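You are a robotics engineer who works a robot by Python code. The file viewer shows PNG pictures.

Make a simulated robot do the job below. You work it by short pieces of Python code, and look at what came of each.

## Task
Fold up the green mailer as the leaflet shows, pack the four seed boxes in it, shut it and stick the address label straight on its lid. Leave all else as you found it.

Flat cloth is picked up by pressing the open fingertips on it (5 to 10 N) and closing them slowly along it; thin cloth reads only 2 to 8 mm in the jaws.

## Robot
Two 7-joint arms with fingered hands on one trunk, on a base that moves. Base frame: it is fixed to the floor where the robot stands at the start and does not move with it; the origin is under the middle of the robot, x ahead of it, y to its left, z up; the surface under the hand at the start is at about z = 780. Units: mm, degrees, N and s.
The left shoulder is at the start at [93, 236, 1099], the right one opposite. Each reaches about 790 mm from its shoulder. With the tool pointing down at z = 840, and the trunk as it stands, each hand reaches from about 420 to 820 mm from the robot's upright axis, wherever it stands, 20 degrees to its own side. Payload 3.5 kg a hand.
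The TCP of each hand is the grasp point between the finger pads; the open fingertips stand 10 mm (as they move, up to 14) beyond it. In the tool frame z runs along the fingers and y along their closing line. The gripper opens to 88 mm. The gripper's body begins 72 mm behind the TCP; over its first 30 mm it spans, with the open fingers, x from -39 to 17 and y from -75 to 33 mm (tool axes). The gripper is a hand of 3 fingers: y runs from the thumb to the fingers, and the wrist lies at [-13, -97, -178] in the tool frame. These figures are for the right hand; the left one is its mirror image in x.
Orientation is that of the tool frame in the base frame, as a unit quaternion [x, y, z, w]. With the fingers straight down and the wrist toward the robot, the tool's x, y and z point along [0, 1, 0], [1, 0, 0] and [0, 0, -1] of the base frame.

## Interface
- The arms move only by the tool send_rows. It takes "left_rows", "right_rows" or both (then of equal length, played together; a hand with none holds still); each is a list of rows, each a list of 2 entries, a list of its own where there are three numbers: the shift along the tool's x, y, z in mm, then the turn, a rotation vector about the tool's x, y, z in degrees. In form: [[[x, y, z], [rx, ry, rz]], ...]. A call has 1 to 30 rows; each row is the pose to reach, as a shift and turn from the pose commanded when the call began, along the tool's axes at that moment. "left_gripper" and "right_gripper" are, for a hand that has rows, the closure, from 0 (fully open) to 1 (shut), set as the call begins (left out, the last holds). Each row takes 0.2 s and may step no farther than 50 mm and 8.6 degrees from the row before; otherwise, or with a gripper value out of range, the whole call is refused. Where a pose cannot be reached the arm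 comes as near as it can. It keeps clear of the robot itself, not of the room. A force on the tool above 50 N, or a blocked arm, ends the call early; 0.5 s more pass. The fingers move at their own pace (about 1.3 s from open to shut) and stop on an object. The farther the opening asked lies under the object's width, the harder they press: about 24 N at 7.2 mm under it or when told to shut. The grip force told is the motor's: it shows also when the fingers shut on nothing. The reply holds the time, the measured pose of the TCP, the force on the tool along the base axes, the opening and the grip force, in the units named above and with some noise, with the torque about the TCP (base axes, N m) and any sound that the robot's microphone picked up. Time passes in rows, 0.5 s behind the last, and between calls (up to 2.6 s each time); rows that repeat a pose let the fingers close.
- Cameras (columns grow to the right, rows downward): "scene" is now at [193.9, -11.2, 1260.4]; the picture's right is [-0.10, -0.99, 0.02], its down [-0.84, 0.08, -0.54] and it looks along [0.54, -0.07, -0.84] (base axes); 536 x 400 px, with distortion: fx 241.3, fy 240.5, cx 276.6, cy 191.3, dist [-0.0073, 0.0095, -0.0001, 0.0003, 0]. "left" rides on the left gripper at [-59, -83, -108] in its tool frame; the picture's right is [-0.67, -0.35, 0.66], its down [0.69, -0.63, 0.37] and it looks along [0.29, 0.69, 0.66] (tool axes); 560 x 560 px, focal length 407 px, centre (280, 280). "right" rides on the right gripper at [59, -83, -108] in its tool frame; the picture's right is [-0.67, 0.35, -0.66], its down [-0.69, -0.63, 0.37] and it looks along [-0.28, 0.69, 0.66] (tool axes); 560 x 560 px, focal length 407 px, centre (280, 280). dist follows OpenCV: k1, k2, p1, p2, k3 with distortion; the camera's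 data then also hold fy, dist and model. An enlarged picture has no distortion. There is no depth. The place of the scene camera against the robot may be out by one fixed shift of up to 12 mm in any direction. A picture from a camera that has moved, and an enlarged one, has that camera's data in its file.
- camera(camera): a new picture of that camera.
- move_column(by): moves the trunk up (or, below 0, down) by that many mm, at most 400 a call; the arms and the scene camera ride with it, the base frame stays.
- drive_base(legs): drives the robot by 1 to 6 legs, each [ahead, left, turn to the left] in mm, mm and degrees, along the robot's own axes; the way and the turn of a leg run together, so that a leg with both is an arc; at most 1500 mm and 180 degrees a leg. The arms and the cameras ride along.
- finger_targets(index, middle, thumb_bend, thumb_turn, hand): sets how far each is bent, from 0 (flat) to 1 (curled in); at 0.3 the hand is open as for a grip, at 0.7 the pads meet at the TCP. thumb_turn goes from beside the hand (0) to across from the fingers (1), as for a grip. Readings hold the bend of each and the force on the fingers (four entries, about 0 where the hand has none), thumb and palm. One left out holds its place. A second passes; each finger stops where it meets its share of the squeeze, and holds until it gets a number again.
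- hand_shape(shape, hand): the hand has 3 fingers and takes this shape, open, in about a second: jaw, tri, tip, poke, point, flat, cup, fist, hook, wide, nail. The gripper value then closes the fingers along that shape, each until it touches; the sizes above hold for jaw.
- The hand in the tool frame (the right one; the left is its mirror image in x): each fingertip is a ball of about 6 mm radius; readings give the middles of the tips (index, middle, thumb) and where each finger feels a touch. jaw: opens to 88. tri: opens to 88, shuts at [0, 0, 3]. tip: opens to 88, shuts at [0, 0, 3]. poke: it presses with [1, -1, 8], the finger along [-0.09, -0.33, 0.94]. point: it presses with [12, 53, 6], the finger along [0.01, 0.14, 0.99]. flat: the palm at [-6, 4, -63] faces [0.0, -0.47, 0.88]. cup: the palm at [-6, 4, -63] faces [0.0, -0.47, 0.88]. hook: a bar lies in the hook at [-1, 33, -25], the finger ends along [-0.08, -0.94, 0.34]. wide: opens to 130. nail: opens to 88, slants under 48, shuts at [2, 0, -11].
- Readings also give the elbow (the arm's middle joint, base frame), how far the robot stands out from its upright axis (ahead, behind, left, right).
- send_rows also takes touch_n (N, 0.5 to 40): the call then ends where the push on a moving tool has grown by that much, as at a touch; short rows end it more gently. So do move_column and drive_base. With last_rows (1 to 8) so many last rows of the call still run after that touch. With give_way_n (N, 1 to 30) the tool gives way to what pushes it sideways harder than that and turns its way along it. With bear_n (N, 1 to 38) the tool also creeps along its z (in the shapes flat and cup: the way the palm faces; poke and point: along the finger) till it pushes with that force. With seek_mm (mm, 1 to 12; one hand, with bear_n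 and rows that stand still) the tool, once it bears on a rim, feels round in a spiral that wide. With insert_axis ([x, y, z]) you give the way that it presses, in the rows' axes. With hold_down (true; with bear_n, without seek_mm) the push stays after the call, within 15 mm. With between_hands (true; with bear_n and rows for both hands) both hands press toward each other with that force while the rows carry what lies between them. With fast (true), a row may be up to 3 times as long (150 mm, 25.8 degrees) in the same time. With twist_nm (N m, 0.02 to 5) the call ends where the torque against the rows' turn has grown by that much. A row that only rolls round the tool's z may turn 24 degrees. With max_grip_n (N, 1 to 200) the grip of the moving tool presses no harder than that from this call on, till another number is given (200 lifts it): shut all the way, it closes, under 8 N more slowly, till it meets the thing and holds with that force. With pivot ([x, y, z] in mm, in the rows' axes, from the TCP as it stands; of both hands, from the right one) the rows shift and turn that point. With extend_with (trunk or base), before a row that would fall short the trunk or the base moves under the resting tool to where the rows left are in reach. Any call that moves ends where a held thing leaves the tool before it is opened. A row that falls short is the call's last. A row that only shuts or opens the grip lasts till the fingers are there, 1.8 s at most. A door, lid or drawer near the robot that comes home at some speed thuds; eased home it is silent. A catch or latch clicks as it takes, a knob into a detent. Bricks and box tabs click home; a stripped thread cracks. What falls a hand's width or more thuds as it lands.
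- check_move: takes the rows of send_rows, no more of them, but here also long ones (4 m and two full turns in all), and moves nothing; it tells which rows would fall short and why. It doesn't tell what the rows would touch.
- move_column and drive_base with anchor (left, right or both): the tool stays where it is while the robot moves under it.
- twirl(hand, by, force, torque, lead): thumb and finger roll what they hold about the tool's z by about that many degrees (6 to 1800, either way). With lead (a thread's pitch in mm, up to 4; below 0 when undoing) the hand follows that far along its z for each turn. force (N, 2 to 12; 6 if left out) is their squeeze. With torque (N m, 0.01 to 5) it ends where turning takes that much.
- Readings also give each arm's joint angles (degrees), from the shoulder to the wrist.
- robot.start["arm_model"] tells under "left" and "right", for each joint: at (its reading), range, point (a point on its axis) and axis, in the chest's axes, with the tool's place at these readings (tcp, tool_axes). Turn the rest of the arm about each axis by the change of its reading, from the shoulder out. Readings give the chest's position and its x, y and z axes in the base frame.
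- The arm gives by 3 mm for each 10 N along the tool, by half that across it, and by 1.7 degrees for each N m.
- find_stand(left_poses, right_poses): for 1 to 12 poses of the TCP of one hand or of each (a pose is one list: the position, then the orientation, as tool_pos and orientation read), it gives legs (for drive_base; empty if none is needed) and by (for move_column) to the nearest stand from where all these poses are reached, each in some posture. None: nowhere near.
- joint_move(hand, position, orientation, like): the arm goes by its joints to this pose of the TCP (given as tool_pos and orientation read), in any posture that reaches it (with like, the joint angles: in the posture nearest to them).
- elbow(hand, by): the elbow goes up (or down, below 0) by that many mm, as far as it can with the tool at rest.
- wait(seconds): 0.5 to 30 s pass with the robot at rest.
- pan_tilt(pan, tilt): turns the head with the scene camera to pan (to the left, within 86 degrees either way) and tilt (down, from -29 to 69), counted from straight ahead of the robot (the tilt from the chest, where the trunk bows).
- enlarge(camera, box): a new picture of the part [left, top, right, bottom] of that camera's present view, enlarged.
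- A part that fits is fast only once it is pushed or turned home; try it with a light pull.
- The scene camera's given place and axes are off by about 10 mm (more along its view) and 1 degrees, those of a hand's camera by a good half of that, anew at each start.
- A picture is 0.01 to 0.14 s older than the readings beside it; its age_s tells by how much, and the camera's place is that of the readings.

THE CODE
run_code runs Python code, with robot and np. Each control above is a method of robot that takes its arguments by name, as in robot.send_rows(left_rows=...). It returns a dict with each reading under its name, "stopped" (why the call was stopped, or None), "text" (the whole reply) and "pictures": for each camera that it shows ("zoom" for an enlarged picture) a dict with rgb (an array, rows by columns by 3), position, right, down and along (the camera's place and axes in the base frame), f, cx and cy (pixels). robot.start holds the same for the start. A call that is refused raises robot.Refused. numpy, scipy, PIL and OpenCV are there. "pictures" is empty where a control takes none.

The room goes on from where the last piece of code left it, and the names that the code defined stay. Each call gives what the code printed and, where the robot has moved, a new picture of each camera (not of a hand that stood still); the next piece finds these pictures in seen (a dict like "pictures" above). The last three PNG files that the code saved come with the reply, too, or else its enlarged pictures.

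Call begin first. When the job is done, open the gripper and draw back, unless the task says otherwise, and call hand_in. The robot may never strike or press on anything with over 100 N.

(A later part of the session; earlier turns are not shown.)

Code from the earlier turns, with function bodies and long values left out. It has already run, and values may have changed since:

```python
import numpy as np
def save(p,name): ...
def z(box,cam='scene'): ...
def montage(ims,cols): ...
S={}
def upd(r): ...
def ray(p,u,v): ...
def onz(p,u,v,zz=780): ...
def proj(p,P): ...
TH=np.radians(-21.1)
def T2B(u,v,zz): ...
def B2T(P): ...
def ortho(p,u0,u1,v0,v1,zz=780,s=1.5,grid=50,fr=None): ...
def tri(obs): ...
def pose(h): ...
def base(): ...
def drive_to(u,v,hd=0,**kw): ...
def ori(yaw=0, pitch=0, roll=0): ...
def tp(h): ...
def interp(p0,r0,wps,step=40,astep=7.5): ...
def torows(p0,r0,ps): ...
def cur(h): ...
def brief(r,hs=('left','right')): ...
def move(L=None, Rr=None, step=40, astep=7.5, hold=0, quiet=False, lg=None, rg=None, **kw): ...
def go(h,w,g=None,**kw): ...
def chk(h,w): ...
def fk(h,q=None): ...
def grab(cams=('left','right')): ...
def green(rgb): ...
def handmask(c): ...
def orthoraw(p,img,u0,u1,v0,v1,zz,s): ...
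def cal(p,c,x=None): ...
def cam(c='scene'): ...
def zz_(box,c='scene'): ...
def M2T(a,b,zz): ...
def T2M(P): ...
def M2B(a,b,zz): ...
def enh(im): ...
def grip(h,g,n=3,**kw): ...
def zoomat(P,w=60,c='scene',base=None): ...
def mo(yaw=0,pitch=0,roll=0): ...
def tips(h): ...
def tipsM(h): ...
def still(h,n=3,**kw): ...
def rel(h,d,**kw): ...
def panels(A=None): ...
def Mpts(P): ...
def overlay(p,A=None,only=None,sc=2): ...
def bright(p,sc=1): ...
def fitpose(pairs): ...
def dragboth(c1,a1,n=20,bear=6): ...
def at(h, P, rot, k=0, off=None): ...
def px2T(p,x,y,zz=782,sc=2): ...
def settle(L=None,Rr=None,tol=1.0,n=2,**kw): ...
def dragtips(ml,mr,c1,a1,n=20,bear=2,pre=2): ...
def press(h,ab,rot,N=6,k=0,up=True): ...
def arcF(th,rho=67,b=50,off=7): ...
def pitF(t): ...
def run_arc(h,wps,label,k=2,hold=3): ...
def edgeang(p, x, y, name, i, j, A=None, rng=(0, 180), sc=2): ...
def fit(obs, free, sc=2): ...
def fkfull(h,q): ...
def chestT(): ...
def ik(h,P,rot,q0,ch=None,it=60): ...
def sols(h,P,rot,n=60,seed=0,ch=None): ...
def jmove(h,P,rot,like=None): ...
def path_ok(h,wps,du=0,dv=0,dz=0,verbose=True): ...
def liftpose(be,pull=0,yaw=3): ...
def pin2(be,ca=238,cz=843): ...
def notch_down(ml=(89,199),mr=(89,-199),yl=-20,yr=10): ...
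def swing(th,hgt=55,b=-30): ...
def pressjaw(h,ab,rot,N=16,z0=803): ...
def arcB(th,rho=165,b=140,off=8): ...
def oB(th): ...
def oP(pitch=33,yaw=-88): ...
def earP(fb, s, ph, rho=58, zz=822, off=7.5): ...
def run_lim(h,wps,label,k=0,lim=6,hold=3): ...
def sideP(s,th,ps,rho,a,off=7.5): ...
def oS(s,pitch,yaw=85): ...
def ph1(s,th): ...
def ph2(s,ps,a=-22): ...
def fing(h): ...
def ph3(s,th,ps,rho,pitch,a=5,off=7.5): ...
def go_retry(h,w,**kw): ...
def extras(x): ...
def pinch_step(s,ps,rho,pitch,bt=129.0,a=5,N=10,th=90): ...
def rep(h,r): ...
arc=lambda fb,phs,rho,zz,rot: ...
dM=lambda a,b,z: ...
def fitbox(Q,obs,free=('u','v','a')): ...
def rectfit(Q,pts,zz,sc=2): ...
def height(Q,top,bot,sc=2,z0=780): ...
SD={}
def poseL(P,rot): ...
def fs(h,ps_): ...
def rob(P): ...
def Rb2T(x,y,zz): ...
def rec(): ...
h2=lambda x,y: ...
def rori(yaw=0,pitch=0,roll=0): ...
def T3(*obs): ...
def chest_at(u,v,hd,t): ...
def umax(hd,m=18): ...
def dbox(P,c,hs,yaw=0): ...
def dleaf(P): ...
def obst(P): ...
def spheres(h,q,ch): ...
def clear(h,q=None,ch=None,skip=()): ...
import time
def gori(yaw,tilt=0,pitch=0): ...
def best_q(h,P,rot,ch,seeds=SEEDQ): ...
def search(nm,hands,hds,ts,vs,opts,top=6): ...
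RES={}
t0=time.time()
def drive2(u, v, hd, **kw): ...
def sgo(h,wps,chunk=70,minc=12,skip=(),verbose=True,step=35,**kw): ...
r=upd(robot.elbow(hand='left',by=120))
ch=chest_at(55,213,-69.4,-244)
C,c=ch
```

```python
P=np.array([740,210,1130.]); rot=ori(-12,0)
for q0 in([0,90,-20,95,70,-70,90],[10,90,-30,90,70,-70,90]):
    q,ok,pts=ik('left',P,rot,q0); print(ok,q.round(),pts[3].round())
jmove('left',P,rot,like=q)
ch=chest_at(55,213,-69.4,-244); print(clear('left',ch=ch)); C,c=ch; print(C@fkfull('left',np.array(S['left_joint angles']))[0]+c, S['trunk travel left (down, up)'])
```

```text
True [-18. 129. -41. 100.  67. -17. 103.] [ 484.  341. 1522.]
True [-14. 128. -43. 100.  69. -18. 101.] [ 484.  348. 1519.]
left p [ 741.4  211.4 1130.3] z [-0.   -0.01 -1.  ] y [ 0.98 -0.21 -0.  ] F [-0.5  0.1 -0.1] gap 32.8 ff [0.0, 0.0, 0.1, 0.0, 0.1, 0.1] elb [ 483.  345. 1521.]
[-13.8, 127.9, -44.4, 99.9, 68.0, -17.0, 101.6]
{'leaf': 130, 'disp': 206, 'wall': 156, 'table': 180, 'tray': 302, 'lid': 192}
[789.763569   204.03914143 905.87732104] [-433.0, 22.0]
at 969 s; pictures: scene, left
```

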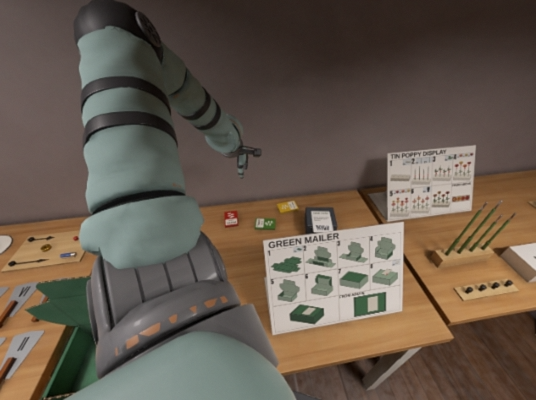

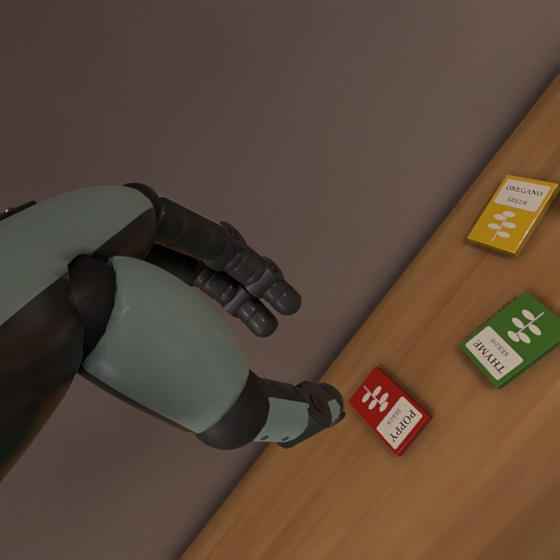

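```python
r=upd(robot.move_column(by=-185)); print(r['stopped'],tp('left')[0].round(),S['trunk travel left (down, up)'],clear('left'))
drive2(50,213,base()[1]); print(tp('left')[0].round(),clear('left'), 'umax',umax(base()[1],0))
grip('left',0.1,5,max_grip_n=10)
c,ld=SD['thyme']; rot=ori(ld-90,0)
sgo('left',[(np.r_[c,870],rot)])
settle(L=(np.r_[c,870],rot))
PLg=cam('left'); save(bright(PLg,2),'a.png'); print(S['left_fingertips'])
```

```text
None [740. 211. 946.] [-248.0, 207.0] {'leaf': 87, 'disp': 255, 'wall': 210, 'table': 223, 'tray': 310, 'lid': 206}
drive None (array([ 55.48465439, 216.48912935]), np.float64(-69.30000000000001))
[790. 209. 943.] {'leaf': 136, 'disp': 249, 'wall': 159, 'table': 219, 'tray': 306, 'lid': 191} umax 76.10579771715757
[797. 179. 908.] [13.0, 121.0, -62.0, 101.0, 60.0, -24.0, 106.0] {'leaf': 128, 'disp': 203, 'wall': 154, 'table': 185, 'tray': 308, 'lid': 180} err 2.5
[803. 141. 870.] [16.0, 110.0, -57.0, 95.0, 62.0, -34.0, 104.0] {'leaf': 112, 'disp': 150, 'wall': 147, 'table': 148, 'tray': 309, 'lid': 162} err 3.0
[[-4.9, 45.3, 4.2], [9.4, 44.4, 3.5], [0.3, -46.6, 2.4]]
at 979 s; pictures: scene, right, left, a.png
```

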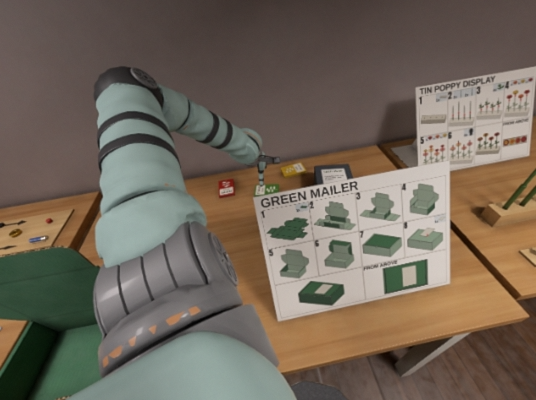

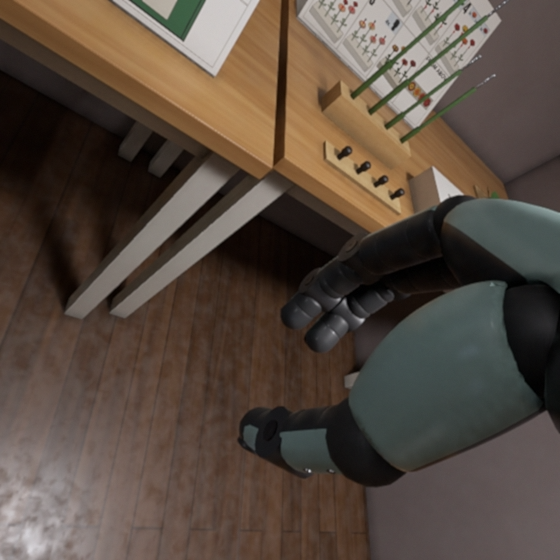

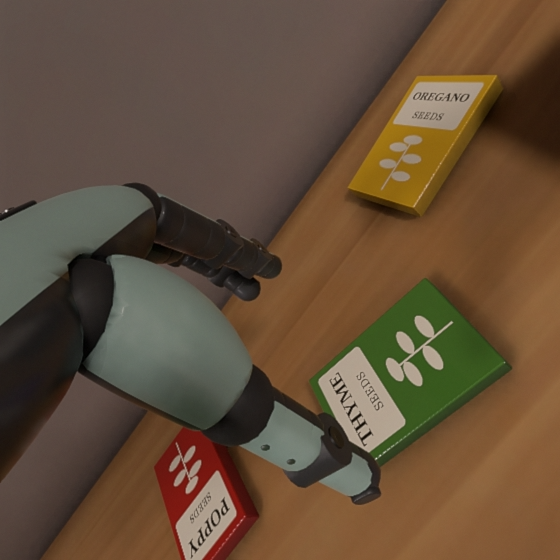

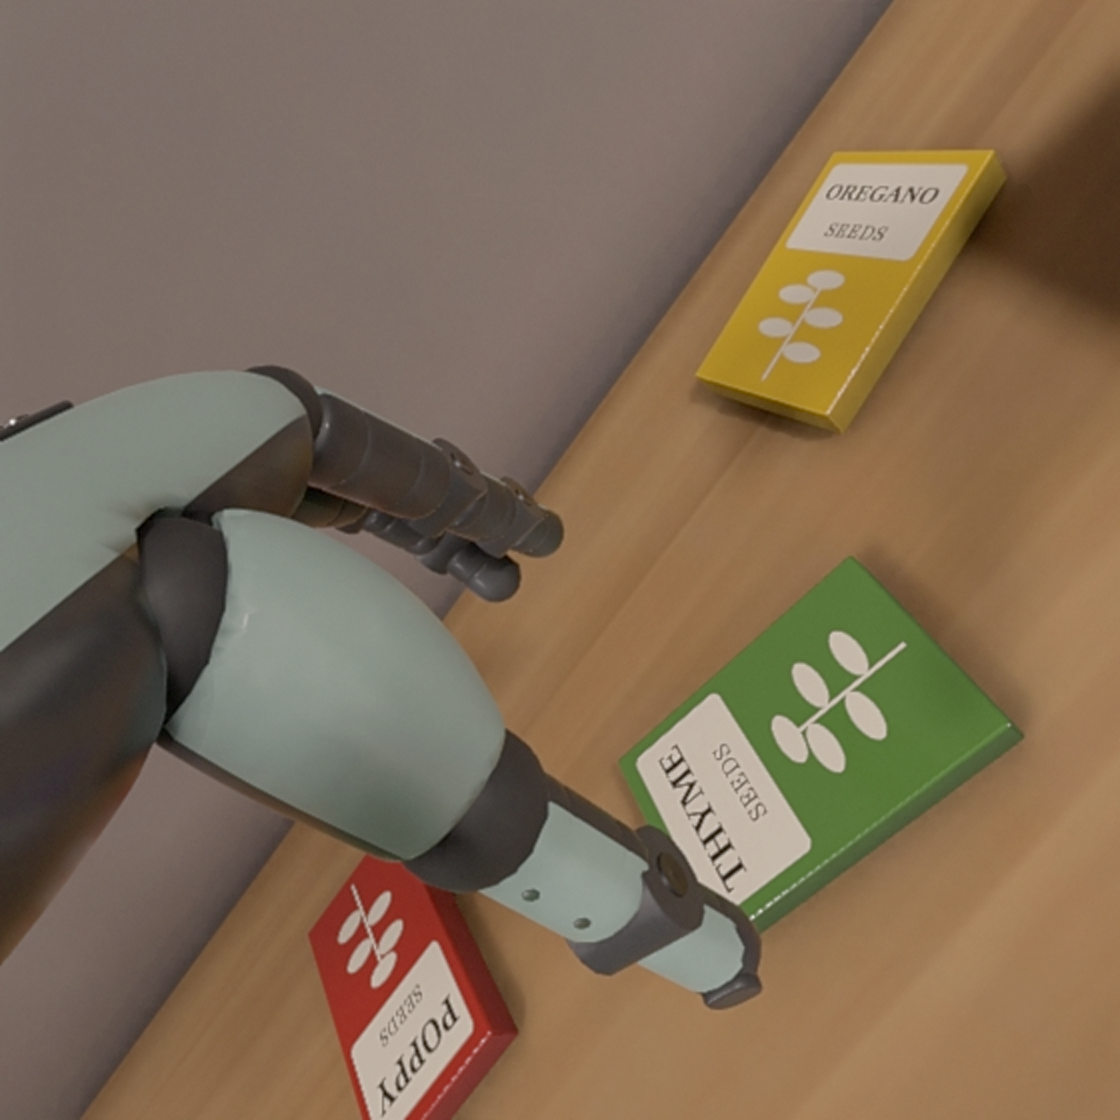

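```python
c,ld=rectfit(PLg,[(617,763),(849,555),(1011,724),(617+(1011-849)-50,763+(724-555)+30)],791.5) if False else (None,None)
A_=[px2T(PLg,*p,791.5) for p in[(617,763),(849,555),(1011,724)]]; print(A_,np.linalg.norm(A_[0]-A_[1]),np.linalg.norm(A_[2]-A_[1]))
c=(A_[0]+A_[2])/2; e=A_[0]-A_[1]; ld=np.degrees(np.arctan2(e[1],e[0])); print(c,ld); SD['thyme']=(c,ld)
SD['oregano']=rectfit(PLg,[(696,376),(834,152),(993,150),(829,416)],791.5); print(height(PLg,(829,416),(843,433)))
def pick(h,c,rot,N=8,z0=803,back=1.5):
    w=(np.r_[c,z0],rot); go(h,w,quiet=True,step=15,touch_n=4); settle(**{'L' if h=='left' else 'Rr':w})
    p,rr=tp(h); r=upd(robot.send_rows(**{h+'_rows':torows(p,rr,interp(p,rr,[(p+[0,0,-20],rr)],2))},touch_n=2))
    print('touch',tips(h).round(1).tolist(),r['stopped'] is not None)
    p,rr=tp(h); go(h,(np.r_[c,p[2]+back],rot),quiet=True,hold=1); print('tips',tips(h).round(1).tolist())
    r=grip(h,1.0,8,max_grip_n=N); print('gap',S[h+'_finger_gap'],S[h+'_finger forces'],tips(h).round(1).tolist(),B2T(S[h+'_mean force']).round(1)); extras(r)
rot=ori(ld-90,0); grip('left',0.2,3)
pick('left',c,rot)
```

```text
[array([847.08035169, 175.47908245]), array([830.67421054,  90.22549927]), array([774.70864462, 100.85632975])] 86.8178260085816 56.96629814580257
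[810.89449815 138.1677061 ] 79.10720064979434
c [898.7  22.2] L 86.1 W 56.5 long dir -81.9 -82.2
9.75
touch [[850.4, 125.4, 787.5], [853.4, 138.6, 788.1], [769.0, 145.4, 788.3]] True
tips [[851.8, 127.3, 788.3], [854.7, 140.6, 788.8], [770.3, 147.0, 789.1]]
gap 53.6 [5.2, 2.7, 0.0, 0.0, 7.9, 0.0] [[841.7, 129.1, 788.6], [845.7, 142.9, 788.4], [778.7, 145.8, 787.6]] [ 0.1 -0.   0.1]
at 990 s; pictures: scene, left
```

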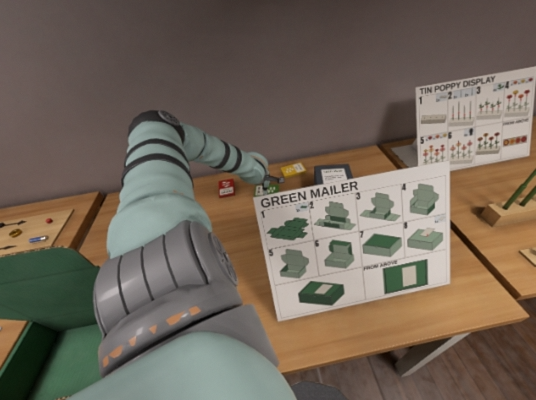

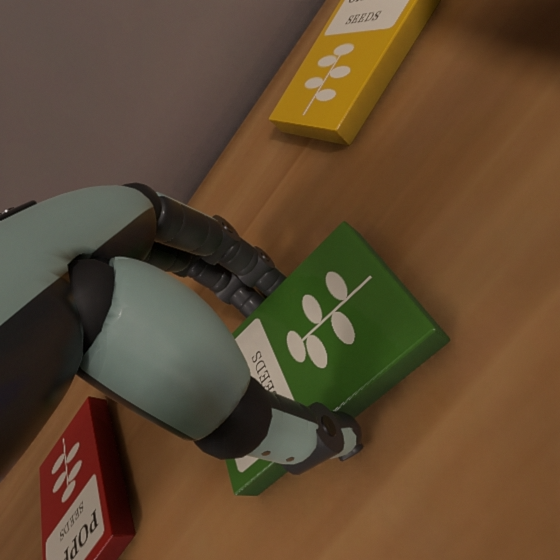

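```python
r=rel('left',(0,0,25),quiet=True,step=6,hold=2); print(S['left_finger_gap'],S['left_finger forces'],B2T(S['left_mean force']).round(2)); extras(r)
sgo('left',[((770,190,945),rot)],verbose=False,step=20)
out=[]
for u in(-60,-130,-200):
  for v in(450,550,650,750):
    ch=chest_at(u,v,-70,-248); row=[]
    for yaw,b,tilt in((-90,42,0),(-90,-42,0),(0,42,0),(0,-42,-35)):
        bq=best_q('left',M2T(8,b,790),gori(yaw,tilt),ch,seeds=[S['left_joint angles'],[30,90,-40,110,90,-50,40],[60,70,-45,110,100,-60,0]])
        row.append(None if not bq else (round(bq[0]),bq[1].astype(int).tolist(),bq[2]['lid']))
    print(u,v,row)
```

```text
52.5 [5.3, 2.6, 0.0, 0.0, 7.8, 0.1] [ 0.06 -0.13 -0.06]
[770. 191. 946.] [11.0, 131.0, -62.0, 109.0, 56.0, -20.0, 114.0] {'leaf': 117, 'disp': 238, 'wall': 180, 'table': 223, 'tray': 306, 'lid': 196} err 1.7
-60 450 [None, None, None, None]
-60 550 [None, (-19, [66, 111, -147, 128, -72, -37, 156], -19), (-15, [-58, 84, -18, 143, 15, -90, 172], 33), (-33, [-61, 57, -9, 134, -27, -56, 172], 34)]
-60 650 [(-15, [68, 110, -147, 129, -68, -36, 153], -6), (-15, [-34, 95, -17, 128, -2, -20, 84], -12), (-15, [-24, 81, -31, 144, 40, -110, 172], 33), (-33, [-34, 65, -23, 136, -4, -78, 172], 34)]
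-60 750 [(-15, [46, 103, -105, 130, -31, -27, 123], -10), (-17, [3, 87, -38, 123, 37, -32, 56], -17), (-15, [0, 68, -36, 136, 60, -128, 172], 23), (-33, [-7, 62, -34, 131, 14, -92, 172], 34)]
-130 450 [(-15, [6, 106, -115, 100, 48, 74, -24], 6), (-15, [12, 111, -106, 110, 56, 55, -18], 6), None, None]
-130 550 [(-15, [13, 112, -104, 112, 58, 51, -17], 6), (-15, [15, 112, -91, 118, 72, 34, -15], 6), None, (-33, [-60, 63, 1, 126, -22, -45, 172], 34)]
-130 650 [(-15, [13, 112, -86, 118, 75, 30, -16], 6), (-15, [59, 106, -119, 118, -73, -18, 161], 5), (-15, [-21, 97, -34, 135, 38, -86, 170], 33), (-33, [-36, 72, -14, 128, -1, -64, 172], 34)]
-130 750 [(-15, [52, 105, -109, 117, -66, -15, 154], 5), (-15, [45, 97, -88, 112, 7, -10, 84], 2), (-15, [24, 90, -64, 130, 55, -97, 169], 33), (-32, [-16, 57, -14, 123, 14, -74, 151], 34)]
-200 450 [(-15, [-16, 104, -86, 85, 40, 73, -7], 6), (-15, [-15, 109, -74, 95, 46, 56, 0], 6), None, None]
-200 550 [(-15, [-15, 110, -71, 97, 47, 53, 2], 6), (-15, [-13, 110, -58, 102, 50, 35, 11], 6), None, (-33, [-58, 68, 6, 116, -20, -34, 172], 34)]
-200 650 [(-15, [-13, 109, -56, 102, 49, 32, 14], 6), (-15, [8, 105, -62, 103, 38, 15, 37], 7), (-15, [23, 106, -82, 125, 33, -66, 167], 33), (-33, [-38, 64, 1, 117, 7, -47, 149], 34)]
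-200 750 [(-15, [-28, 85, -5, 100, 119, -22, -39], 6), (-15, [50, 96, -93, 98, -3, 6, 87], 6), (-15, [21, 94, -61, 119, 53, -80, 155], 33), (-33, [-3, 81, -35, 114, 14, -61, 172], 34)]
at 995 s; pictures: scene, left
```

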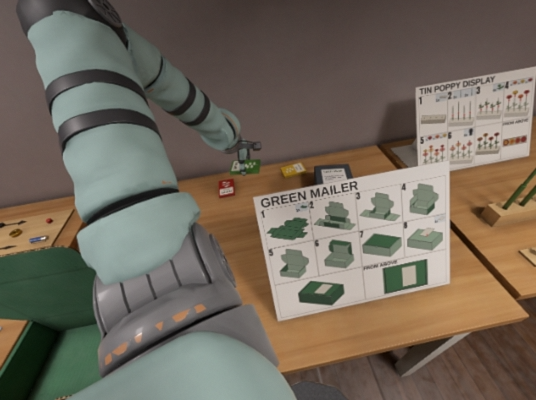

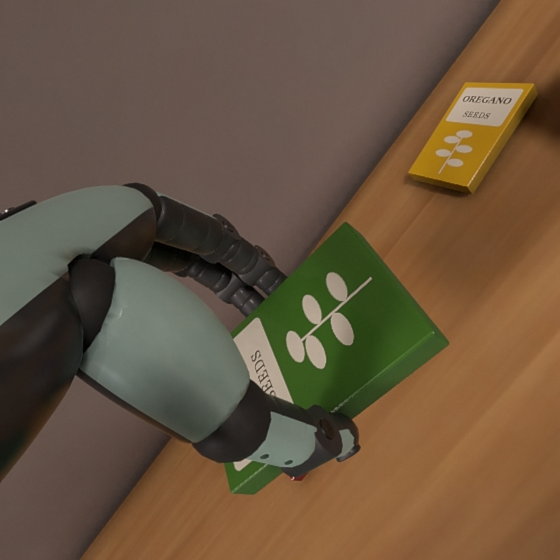

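```python
def trunk(t):
    by=S['trunk travel left (down, up)'][0]-t
    if abs(by)<3: return
    r=upd(robot.move_column(by=float(by))); print('trunk',r['stopped'],S['trunk travel left (down, up)'],tp('left')[0].round(),tp('right')[0].round()); extras(r); return r
trunk(-440); print(clear('left'))
drive2(-150,480,0); print(tp('left')[0].round(),S['left_finger_gap'],S['left_joint angles'])
upd(robot.pan_tilt(pan=8,tilt=50))
wps=[((260,900,1140),ori(0,0)),((290,700,1120),ori(-60,0)),(M2T(-20,42,1100),oS(1,0,90))]
path_ok('left',interp(*tp('left'),wps,120,30))
```

```text
trunk None [-440.0, 15.0] [ 771.  191. 1137.] [-110. -197. 1197.]
{'leaf': 229, 'disp': 401, 'wall': 178, 'table': 413, 'tray': 471, 'lid': 314}
drive None (array([-150.68488927,  486.8987617 ]), np.float64(-2.299999999999997))
[ 146. 1138. 1138.] 51.4 [6.5, 123.6, -54.6, 104.5, 70.2, -30.5, 100.9]
True [  8. 122. -49. 113.  63. -31.  95.] margin 25.0 elb [-113.  989. 1509.]
True [  9. 116. -40. 118.  66. -35.  80.] margin 26.0 elb [-105. 1001. 1482.]
True [ 14. 101. -32. 118.  77. -46.  58.] margin 26.0 elb [ -85. 1018. 1417.]
True [ 26.  86. -35. 117.  90. -53.  26.] margin 27.0 elb [ -41. 1013. 1352.]
True [ 39.  69. -42. 109. 105. -65.  -1.] margin 35.0 elb [  31.  973. 1299.]
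True [ 47.  57. -45.  94. 115. -74. -18.] margin 49.0 elb [  78.  930. 1280.]
True [ 55.  45. -48.  75. 124. -86. -34.] margin 40.0 elb [ 123.  872. 1274.]
at 1004 s; pictures: scene, right, left
```

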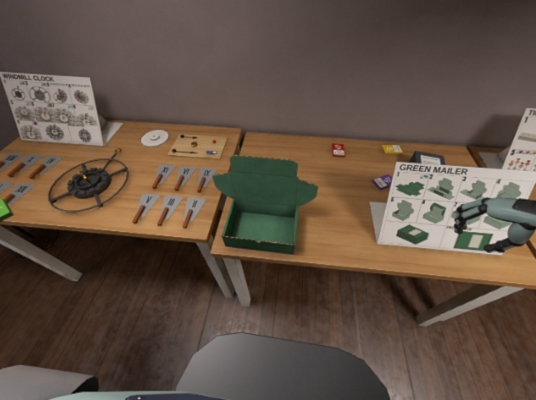

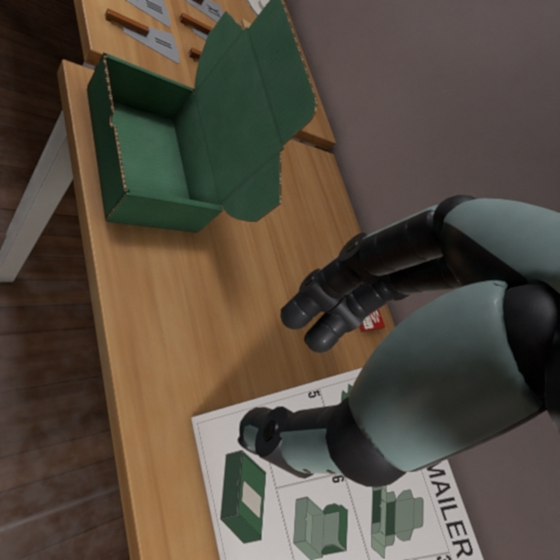

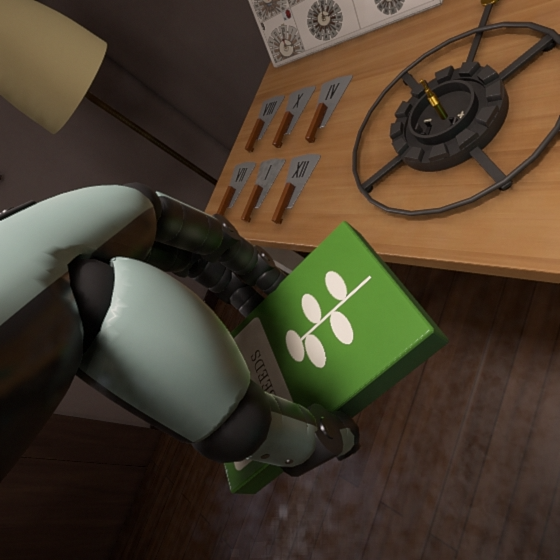

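```python
sgo('left',wps,chunk=130,verbose=False,step=30)
trunk(-248); print(clear('left'))
Q2=zoomat(M2T(0,0,840),110); save(overlay(Q2),'c.png'); print(tipsM('left'),S['left_finger_gap'])
```

```text
[ 356.  628. 1099.] [54.0, 46.0, -48.0, 78.0, 125.0, -85.0, -34.0] {'leaf': 464, 'disp': 758, 'wall': 568, 'table': 377, 'tray': 297, 'lid': 114} err 3.0
trunk None [-248.0, 207.0] [357. 629. 909.] [ 168.  172. 1007.]
{'leaf': 431, 'disp': 700, 'wall': 567, 'table': 186, 'tray': 106, 'lid': 41}
[[-25.4  10.4 906.9]
 [-12.4   8.8 906.4]
 [-21.7  74.9 906.4]] 52.3
at 1019 s; pictures: scene, right, left, c.png
```

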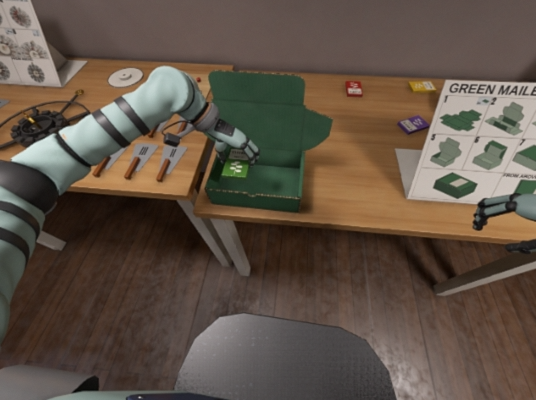

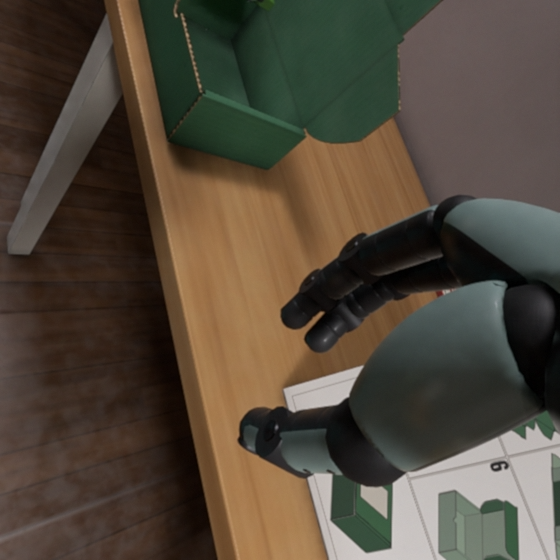

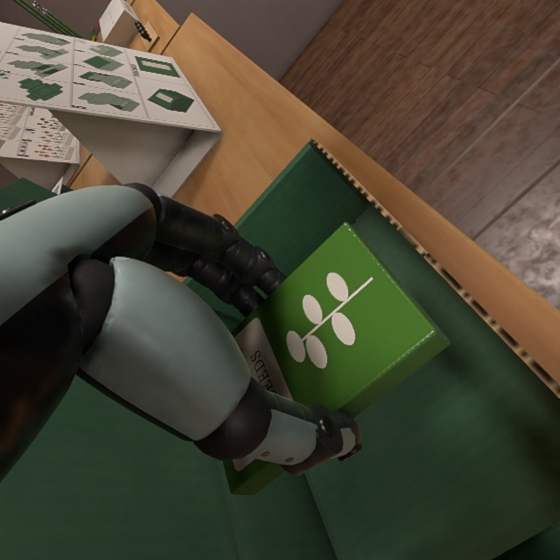

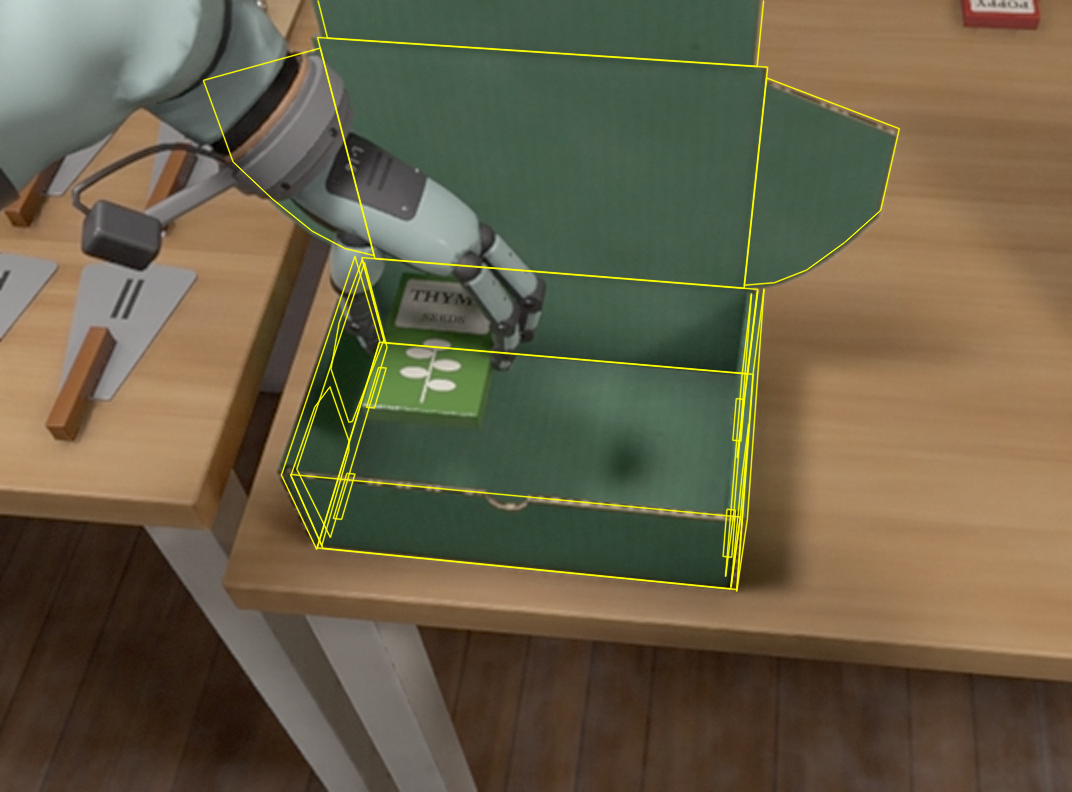

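```python
def place(h,ab,rot,zt,gopen):
    w=(M2T(*ab,zt+14),rot); go(h,[(M2T(*ab,880),rot),w],quiet=True,step=15,touch_n=4); settle(**{'L' if h=='left' else 'Rr':w})
    p,rr=tp(h); r=upd(robot.send_rows(**{h+'_rows':torows(p,rr,interp(p,rr,[(p+[0,0,-22],rr)],2))},touch_n=1.5))
    print('touch',tipsM(h).tolist(),r['stopped'] is not None,B2T(S[h+'_wrist_force']).round(1)); extras(r)
    r=grip(h,gopen,4); extras(r); print('gap',S[h+'_finger_gap'])
    p,rr=tp(h); r=go(h,(np.r_[p[:2],900],rr),quiet=True,step=15); extras(r)
place('left',(8,38),oS(1,0,90),793,0.25)
Q2=zoomat(M2T(0,0,820),100); save(bright(Q2,2),'c.png')
```

```text
touch [[4.4, 6.9, 790.1], [16.9, 5.0, 789.7], [8.4, 71.4, 790.0]] True [ 0.5 -0.5  0.4]
    stopped in row 9 (left hand) the force on the tool changed by as much as was asked; the commanded pose now lies on the row's line, as far along as the tool got
gap 66.5
at 1032 s; pictures: scene, left, c.png
```

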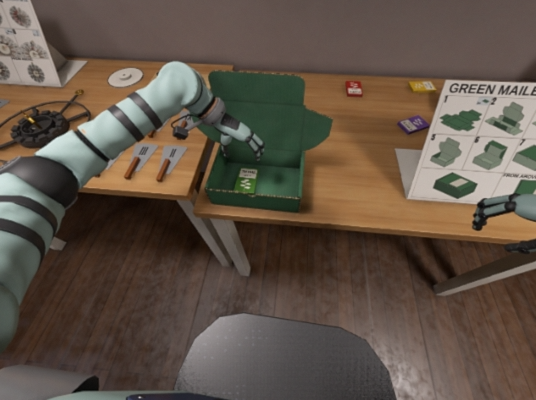

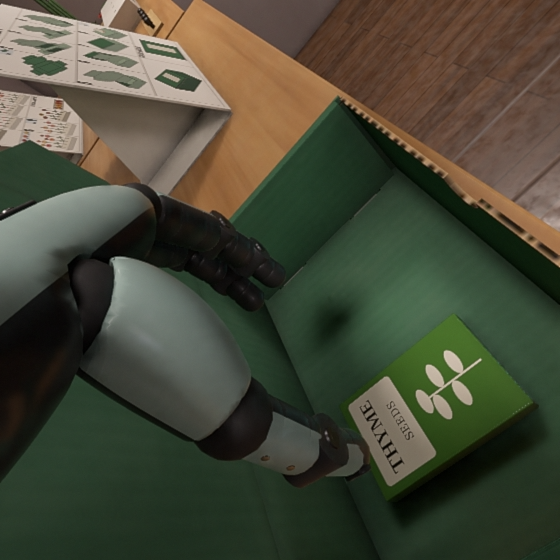

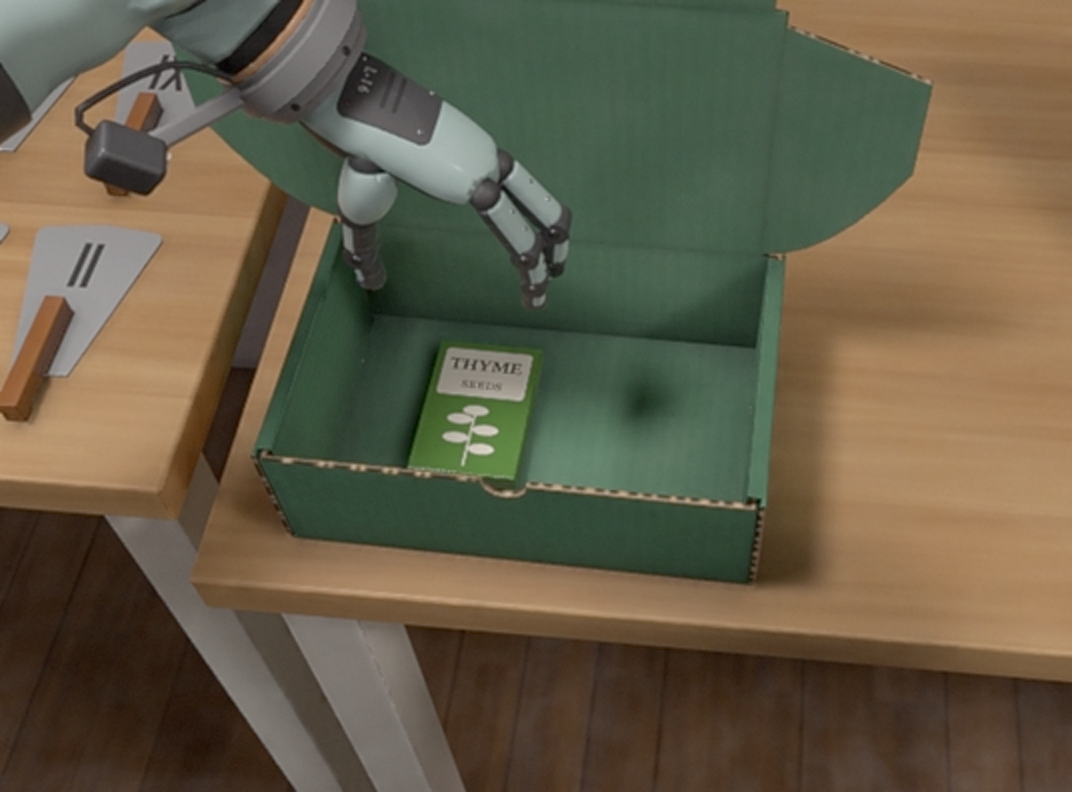

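```python
QP=[6.5,123.6,-54.6,104.5,70.2,-30.5,100.9]
SEEDQ_=[[16,110,-57,80,62,-34,104],[0,95,-40,70,65,-35,100],[30,95,-80,60,70,-30,100]]
c,ld=SD['oregano']; out=[]
for hd in(-70,-80,-90):
  for t in(-200,-240,-270):
    for v in(80,140,200):
      ch=chest_at(umax(hd,22),v,hd,t); res=[]
      for q0 in SEEDQ_:
        q,ok,pts=ik('left',np.r_[c,790],gori(ld+90,-8),q0,ch,it=60); cl=clear('left',q,ch)
        res.append((ok,cl['leaf'],int(q[3]),int(q[5])))
      print(hd,round(umax(hd,22)),t,v,res)
```

```text
-70 55 -200 80 [(True, 30, 67, -30), (True, 18, 66, -35), (True, 38, 67, -26)]
-70 55 -200 140 [(True, 9, 63, -42), (True, 0, 62, -47), (True, 23, 63, -36)]
-70 55 -200 200 [(True, 3, 56, -52), (True, -1, 56, -56), (True, 13, 57, -45)]
-70 55 -240 80 [(True, 34, 58, -32), (True, 20, 57, -37), (True, 47, 58, -26)]
-70 55 -240 140 [(True, 14, 53, -42), (True, 2, 52, -46), (True, 32, 53, -34)]
-70 55 -240 200 [(True, 1, 43, -49), (True, -5, 43, -52), (True, 16, 44, -41)]
-70 55 -270 80 [(True, 37, 49, -31), (True, 22, 48, -37), (True, 50, 49, -24)]
-70 55 -270 140 [(True, 18, 42, -39), (True, 7, 42, -43), (True, 34, 42, -32)]
-70 55 -270 200 [(True, 0, 27, -43), (True, -7, 27, -45), (True, 12, 27, -38)]
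-80 72 -200 80 [(True, 53, 74, -10), (True, 53, 72, -12), (True, 53, 74, -9)]
-80 72 -200 140 [(True, 44, 72, -22), (True, 40, 71, -26), (True, 46, 72, -21)]
-80 72 -200 200 [(True, 28, 67, -35), (True, 22, 66, -40), (True, 34, 68, -32)]
-80 72 -240 80 [(True, 69, 67, -14), (True, 64, 66, -20), (True, 70, 67, -12)]
-80 72 -240 140 [(True, 59, 64, -25), (True, 50, 64, -32), (True, 63, 64, -22)]
-80 72 -240 200 [(True, 43, 59, -37), (True, 32, 58, -43), (True, 51, 59, -31)]
-80 72 -270 80 [(True, 80, 60, -16), (True, 68, 60, -23), (True, 82, 60, -13)]
-80 72 -270 140 [(True, 66, 57, -26), (True, 50, 56, -34), (True, 73, 57, -22)]
-80 72 -270 200 [(True, 44, 50, -37), (True, 31, 49, -42), (True, 56, 50, -30)]
-90 85 -200 80 [(False, 59, 75, -5), (False, 57, 81, -10), (False, 46, 73, -23)]
-90 85 -200 140 [(True, 57, 75, -5), (True, 59, 74, -6), (False, 57, 75, -5)]
-90 85 -200 200 [(True, 51, 73, -15), (True, 51, 72, -17), (True, 52, 73, -14)]
-90 85 -240 80 [(True, 78, 69, -7), (True, 78, 69, -8), (True, 78, 69, -7)]
-90 85 -240 140 [(True, 75, 70, -10), (True, 73, 69, -14), (True, 75, 69, -9)]
-90 85 -240 200 [(True, 67, 66, -19), (True, 61, 65, -26), (True, 69, 66, -17)]
-90 85 -270 80 [(True, 90, 65, -8), (True, 89, 64, -11), (True, 90, 65, -8)]
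-90 85 -270 140 [(True, 87, 64, -12), (True, 82, 63, -19), (True, 87, 64, -11)]
-90 85 -270 200 [(True, 78, 60, -21), (True, 69, 59, -29), (True, 81, 60, -18)]
at 1032 s; pictures: none, as the robot has not moved
```

```python
def to_pick(u,v,hd,t,hover):
    go('left',[(M2T(-20,42,910),tp('left')[1])],quiet=True)
    trunk(-440)
    sgo('left',[((290,700,1130),ori(-60,0)),((260,900,1140),ori(0,0)),(Rb2T(270,665,1140),rori(62,0))],chunk=150,verbose=False,step=45)
    q,ok,pts=ik('left',*tp('left'),QP); print('q',S['left_joint angles'],q.round(),ok)
    if ok and np.abs(q-np.array(S['left_joint angles'])).max()>25: jmove('left',*tp('left'),like=q)
    drive_to(u-45,v,hd); upd(robot.pan_tilt(pan=65,tilt=40))
    sgo('left',[((hover[0][0]-45,hover[0][1],1140),hover[1])],chunk=150,verbose=False)
    ch=chest_at(u,v,base()[1],t); print('pred',clear('left',ch=ch))
to_pick(72,130,-82,-250,((800,110),ori(5,0)))
```

```text
trunk None [-440.0, 15.0] [ 359.  630. 1099.] [ 169.  173. 1197.]
[ 146. 1140. 1142.] [-3.0, 126.0, -47.0, 104.0, 72.0, -30.0, 106.0] {'leaf': 846, 'disp': 1150, 'wall': 812, 'table': 438, 'tray': 507, 'lid': 450} err 1.6
q [-2.9, 126.0, -47.3, 104.3, 71.5, -29.8, 105.7] [  7. 123. -53. 104.  73. -34. 103.] True
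drive None (array([ 37.68693852, 137.05631932]), np.float64(-80.4))
[ 757.  110. 1140.] [-2.0, 133.0, -67.0, 108.0, 66.0, -25.0, 128.0] {'leaf': 232, 'disp': 369, 'wall': 194, 'table': 417, 'tray': 520, 'lid': 390} err 2.1
pred {'leaf': 131, 'disp': 159, 'wall': 157, 'table': 205, 'tray': 392, 'lid': 283}
at 1056 s; pictures: scene, right, left
```

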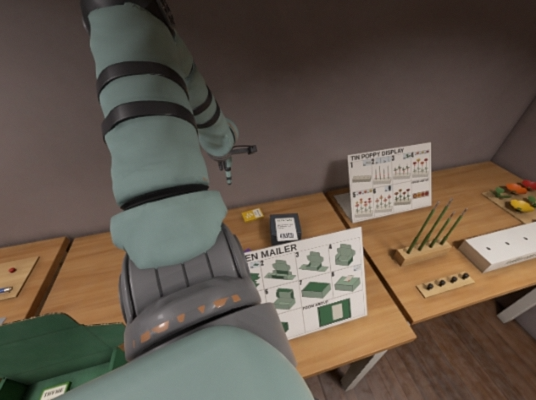

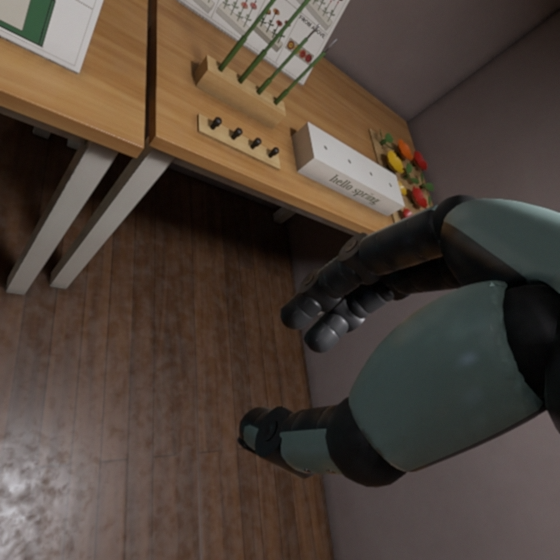

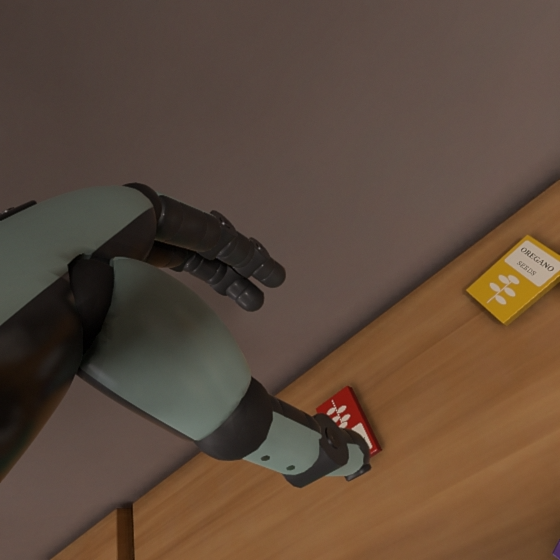

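```python
drive2(68,base()[0][1],base()[1]); print('umax',umax(base()[1],0))
trunk(-250); print(clear('left'))
c,ld=SD['oregano']; rot=gori(ld+90,-8); grip('left',0.2,3)
sgo('left',[(np.r_[c,860],rot)],chunk=50)
settle(L=(np.r_[c,860],rot))
PLg=cam('left'); save(bright(PLg,2),'a.png')
```

```text
drive None (array([ 65.11677556, 140.13755935]), np.float64(-80.5))
umax 94.24354361303517
trunk None [-250.0, 205.0] [785. 108. 952.] [-172. -237. 1009.]
{'leaf': 133, 'disp': 195, 'wall': 164, 'table': 229, 'tray': 390, 'lid': 281}
[812.  87. 928.] [12.0, 129.0, -77.0, 103.0, 61.0, -22.0, 130.0] {'leaf': 140, 'disp': 170, 'wall': 138, 'table': 204, 'tray': 390, 'lid': 278} err 1.8
[843.  64. 907.] [10.0, 122.0, -72.0, 93.0, 70.0, -22.0, 122.0] {'leaf': 147, 'disp': 148, 'wall': 107, 'table': 183, 'tray': 389, 'lid': 273} err 2.2
[871.  44. 883.] [11.0, 114.0, -69.0, 83.0, 75.0, -24.0, 115.0] {'leaf': 129, 'disp': 123, 'wall': 81, 'table': 158, 'tray': 390, 'lid': 267} err 1.2
[898.  23. 861.] [14.0, 105.0, -67.0, 71.0, 84.0, -26.0, 102.0] {'leaf': 102, 'disp': 102, 'wall': 53, 'table': 136, 'tray': 390, 'lid': 259} err 1.4
at 1068 s; pictures: scene, right, left, a.png
```

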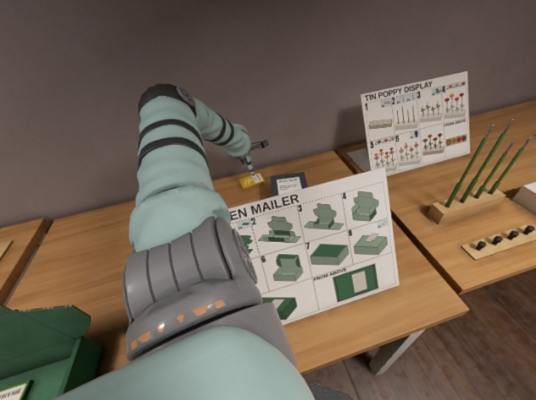

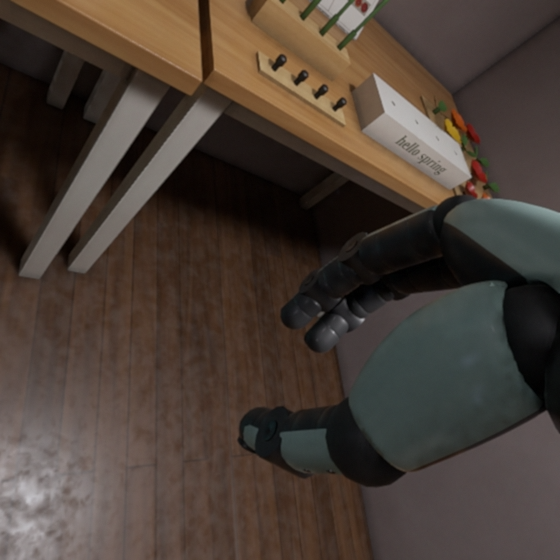

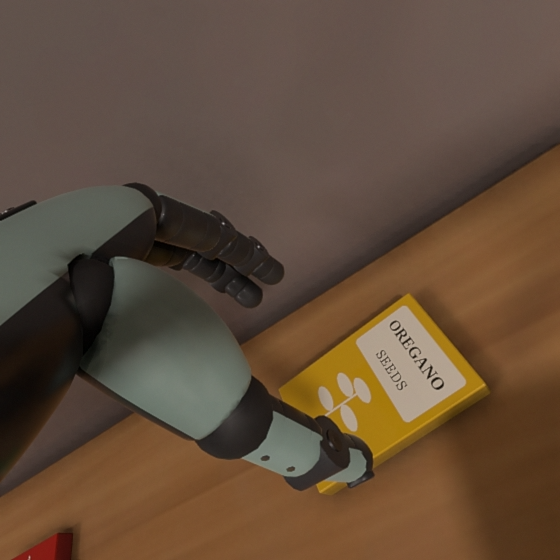

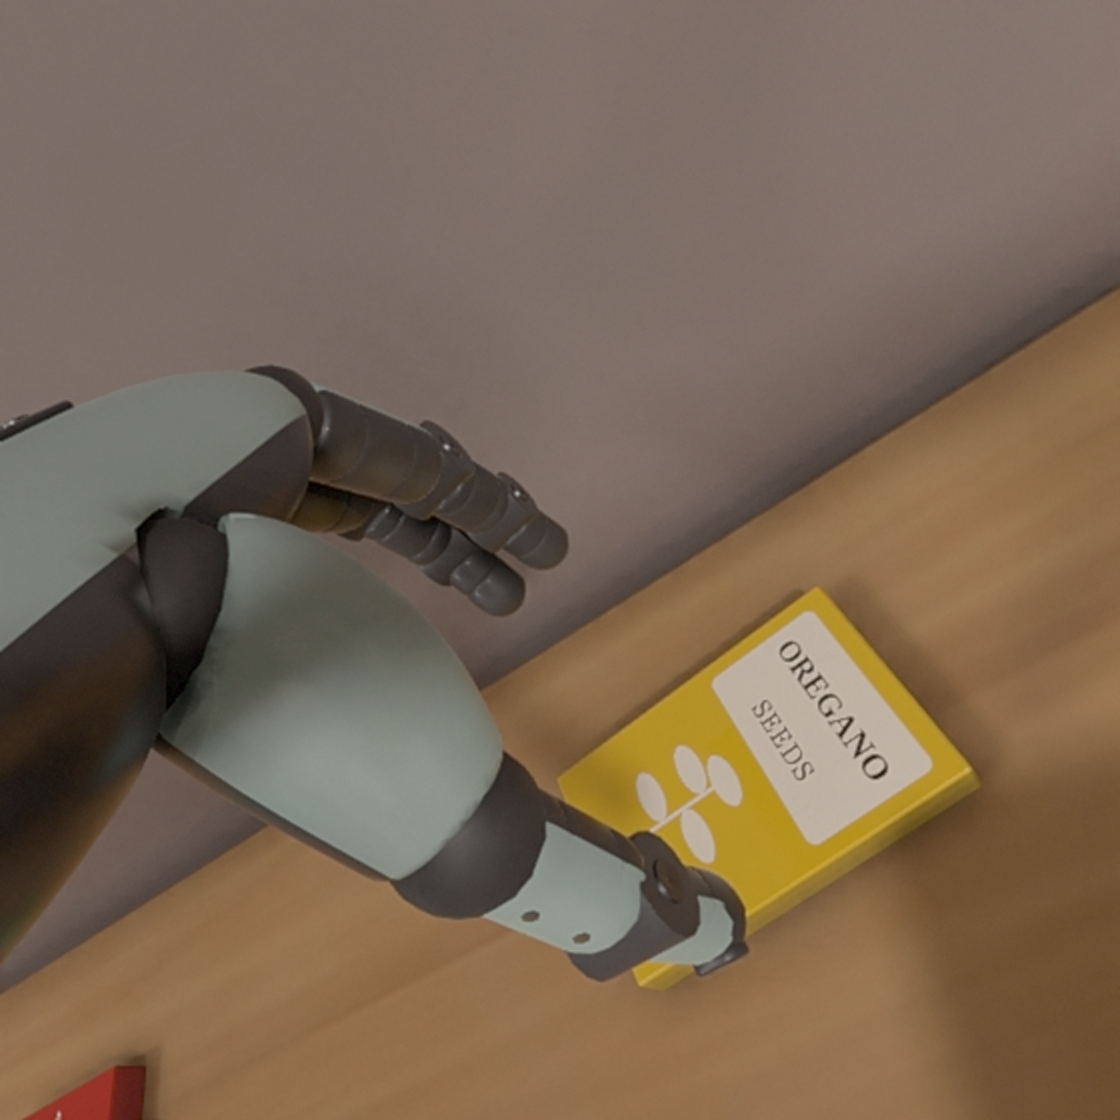

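```python
c,ld=rectfit(PLg,[(558,781),(816,587),(970,768),(640,985)],791.5); SD['oregano']=(c,ld)
rot=gori(ld+90,-4)
ok=sgo('left',[(np.r_[c,812],rot)],chunk=25,minc=15)
if ok:
    pick('left',c,rot,back=1.0); print(clear('left'))
```

```text
c [899.3  20.1] L 86.4 W 56.0 long dir -82.2 -82.1
[899.  21. 837.] [15.0, 100.0, -67.0, 67.0, 82.0, -28.0, 103.0] {'leaf': 89, 'disp': 77, 'wall': 51, 'table': 113, 'tray': 391, 'lid': 256} err 2.1
[900.  20. 814.] [16.0, 96.0, -66.0, 63.0, 81.0, -31.0, 103.0] {'leaf': 75, 'disp': 51, 'wall': 51, 'table': 90, 'tray': 391, 'lid': 253} err 2.4
touch [[942.3, 20.4, 789.1], [940.3, 34.5, 787.2], [859.1, 13.9, 788.5]] True
tips [[941.6, 22.5, 790.6], [939.7, 36.6, 788.9], [858.5, 16.0, 788.9]]
gap 52.2 [4.8, 2.8, 0.1, 0.0, 7.5, 0.1] [[930.3, 20.9, 788.4], [930.0, 34.4, 788.3], [866.0, 16.5, 790.3]] [0.1 0.  0. ]
{'leaf': 63, 'disp': 29, 'wall': 51, 'table': 68, 'tray': 385, 'lid': 249}
at 1076 s; pictures: scene, left
```

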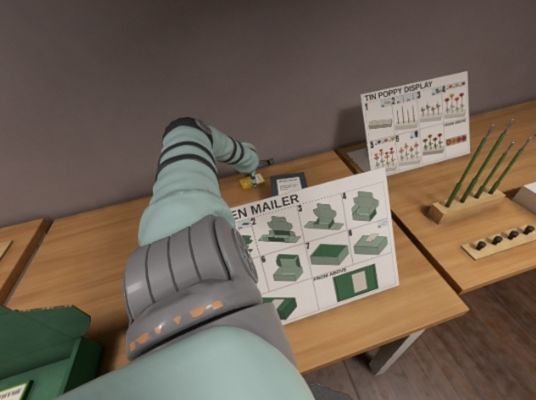

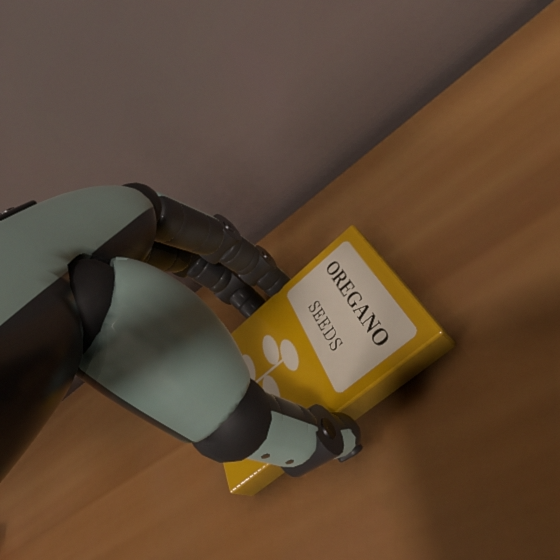

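```python
r=rel('left',(0,0,25),quiet=True,step=6,hold=3); print(S['left_finger_gap'],S['left_finger forces'],S['left_touch']); extras(r)
sgo('left',[((890,40,870),rot),((790,110,950),gori(0,-4))],verbose=False,step=20)
print(S['left_finger_gap'],S['left_finger forces'])
```

```text
52.2 [4.6, 2.8, 0.0, 0.0, 7.6, 0.0] [[-5.0, 27.2, 3.7], [9.1, 28.5, 2.5], [0.3, -29.5, 1.6]]
[790. 113. 951.] [24.0, 136.0, -92.0, 110.0, 38.0, -16.0, 141.0] {'leaf': 135, 'disp': 201, 'wall': 159, 'table': 226, 'tray': 393, 'lid': 280} err 3.5
54.8 [4.5, 3.0, 0.1, 0.0, 7.5, 0.0]
at 1082 s; pictures: scene, left
```

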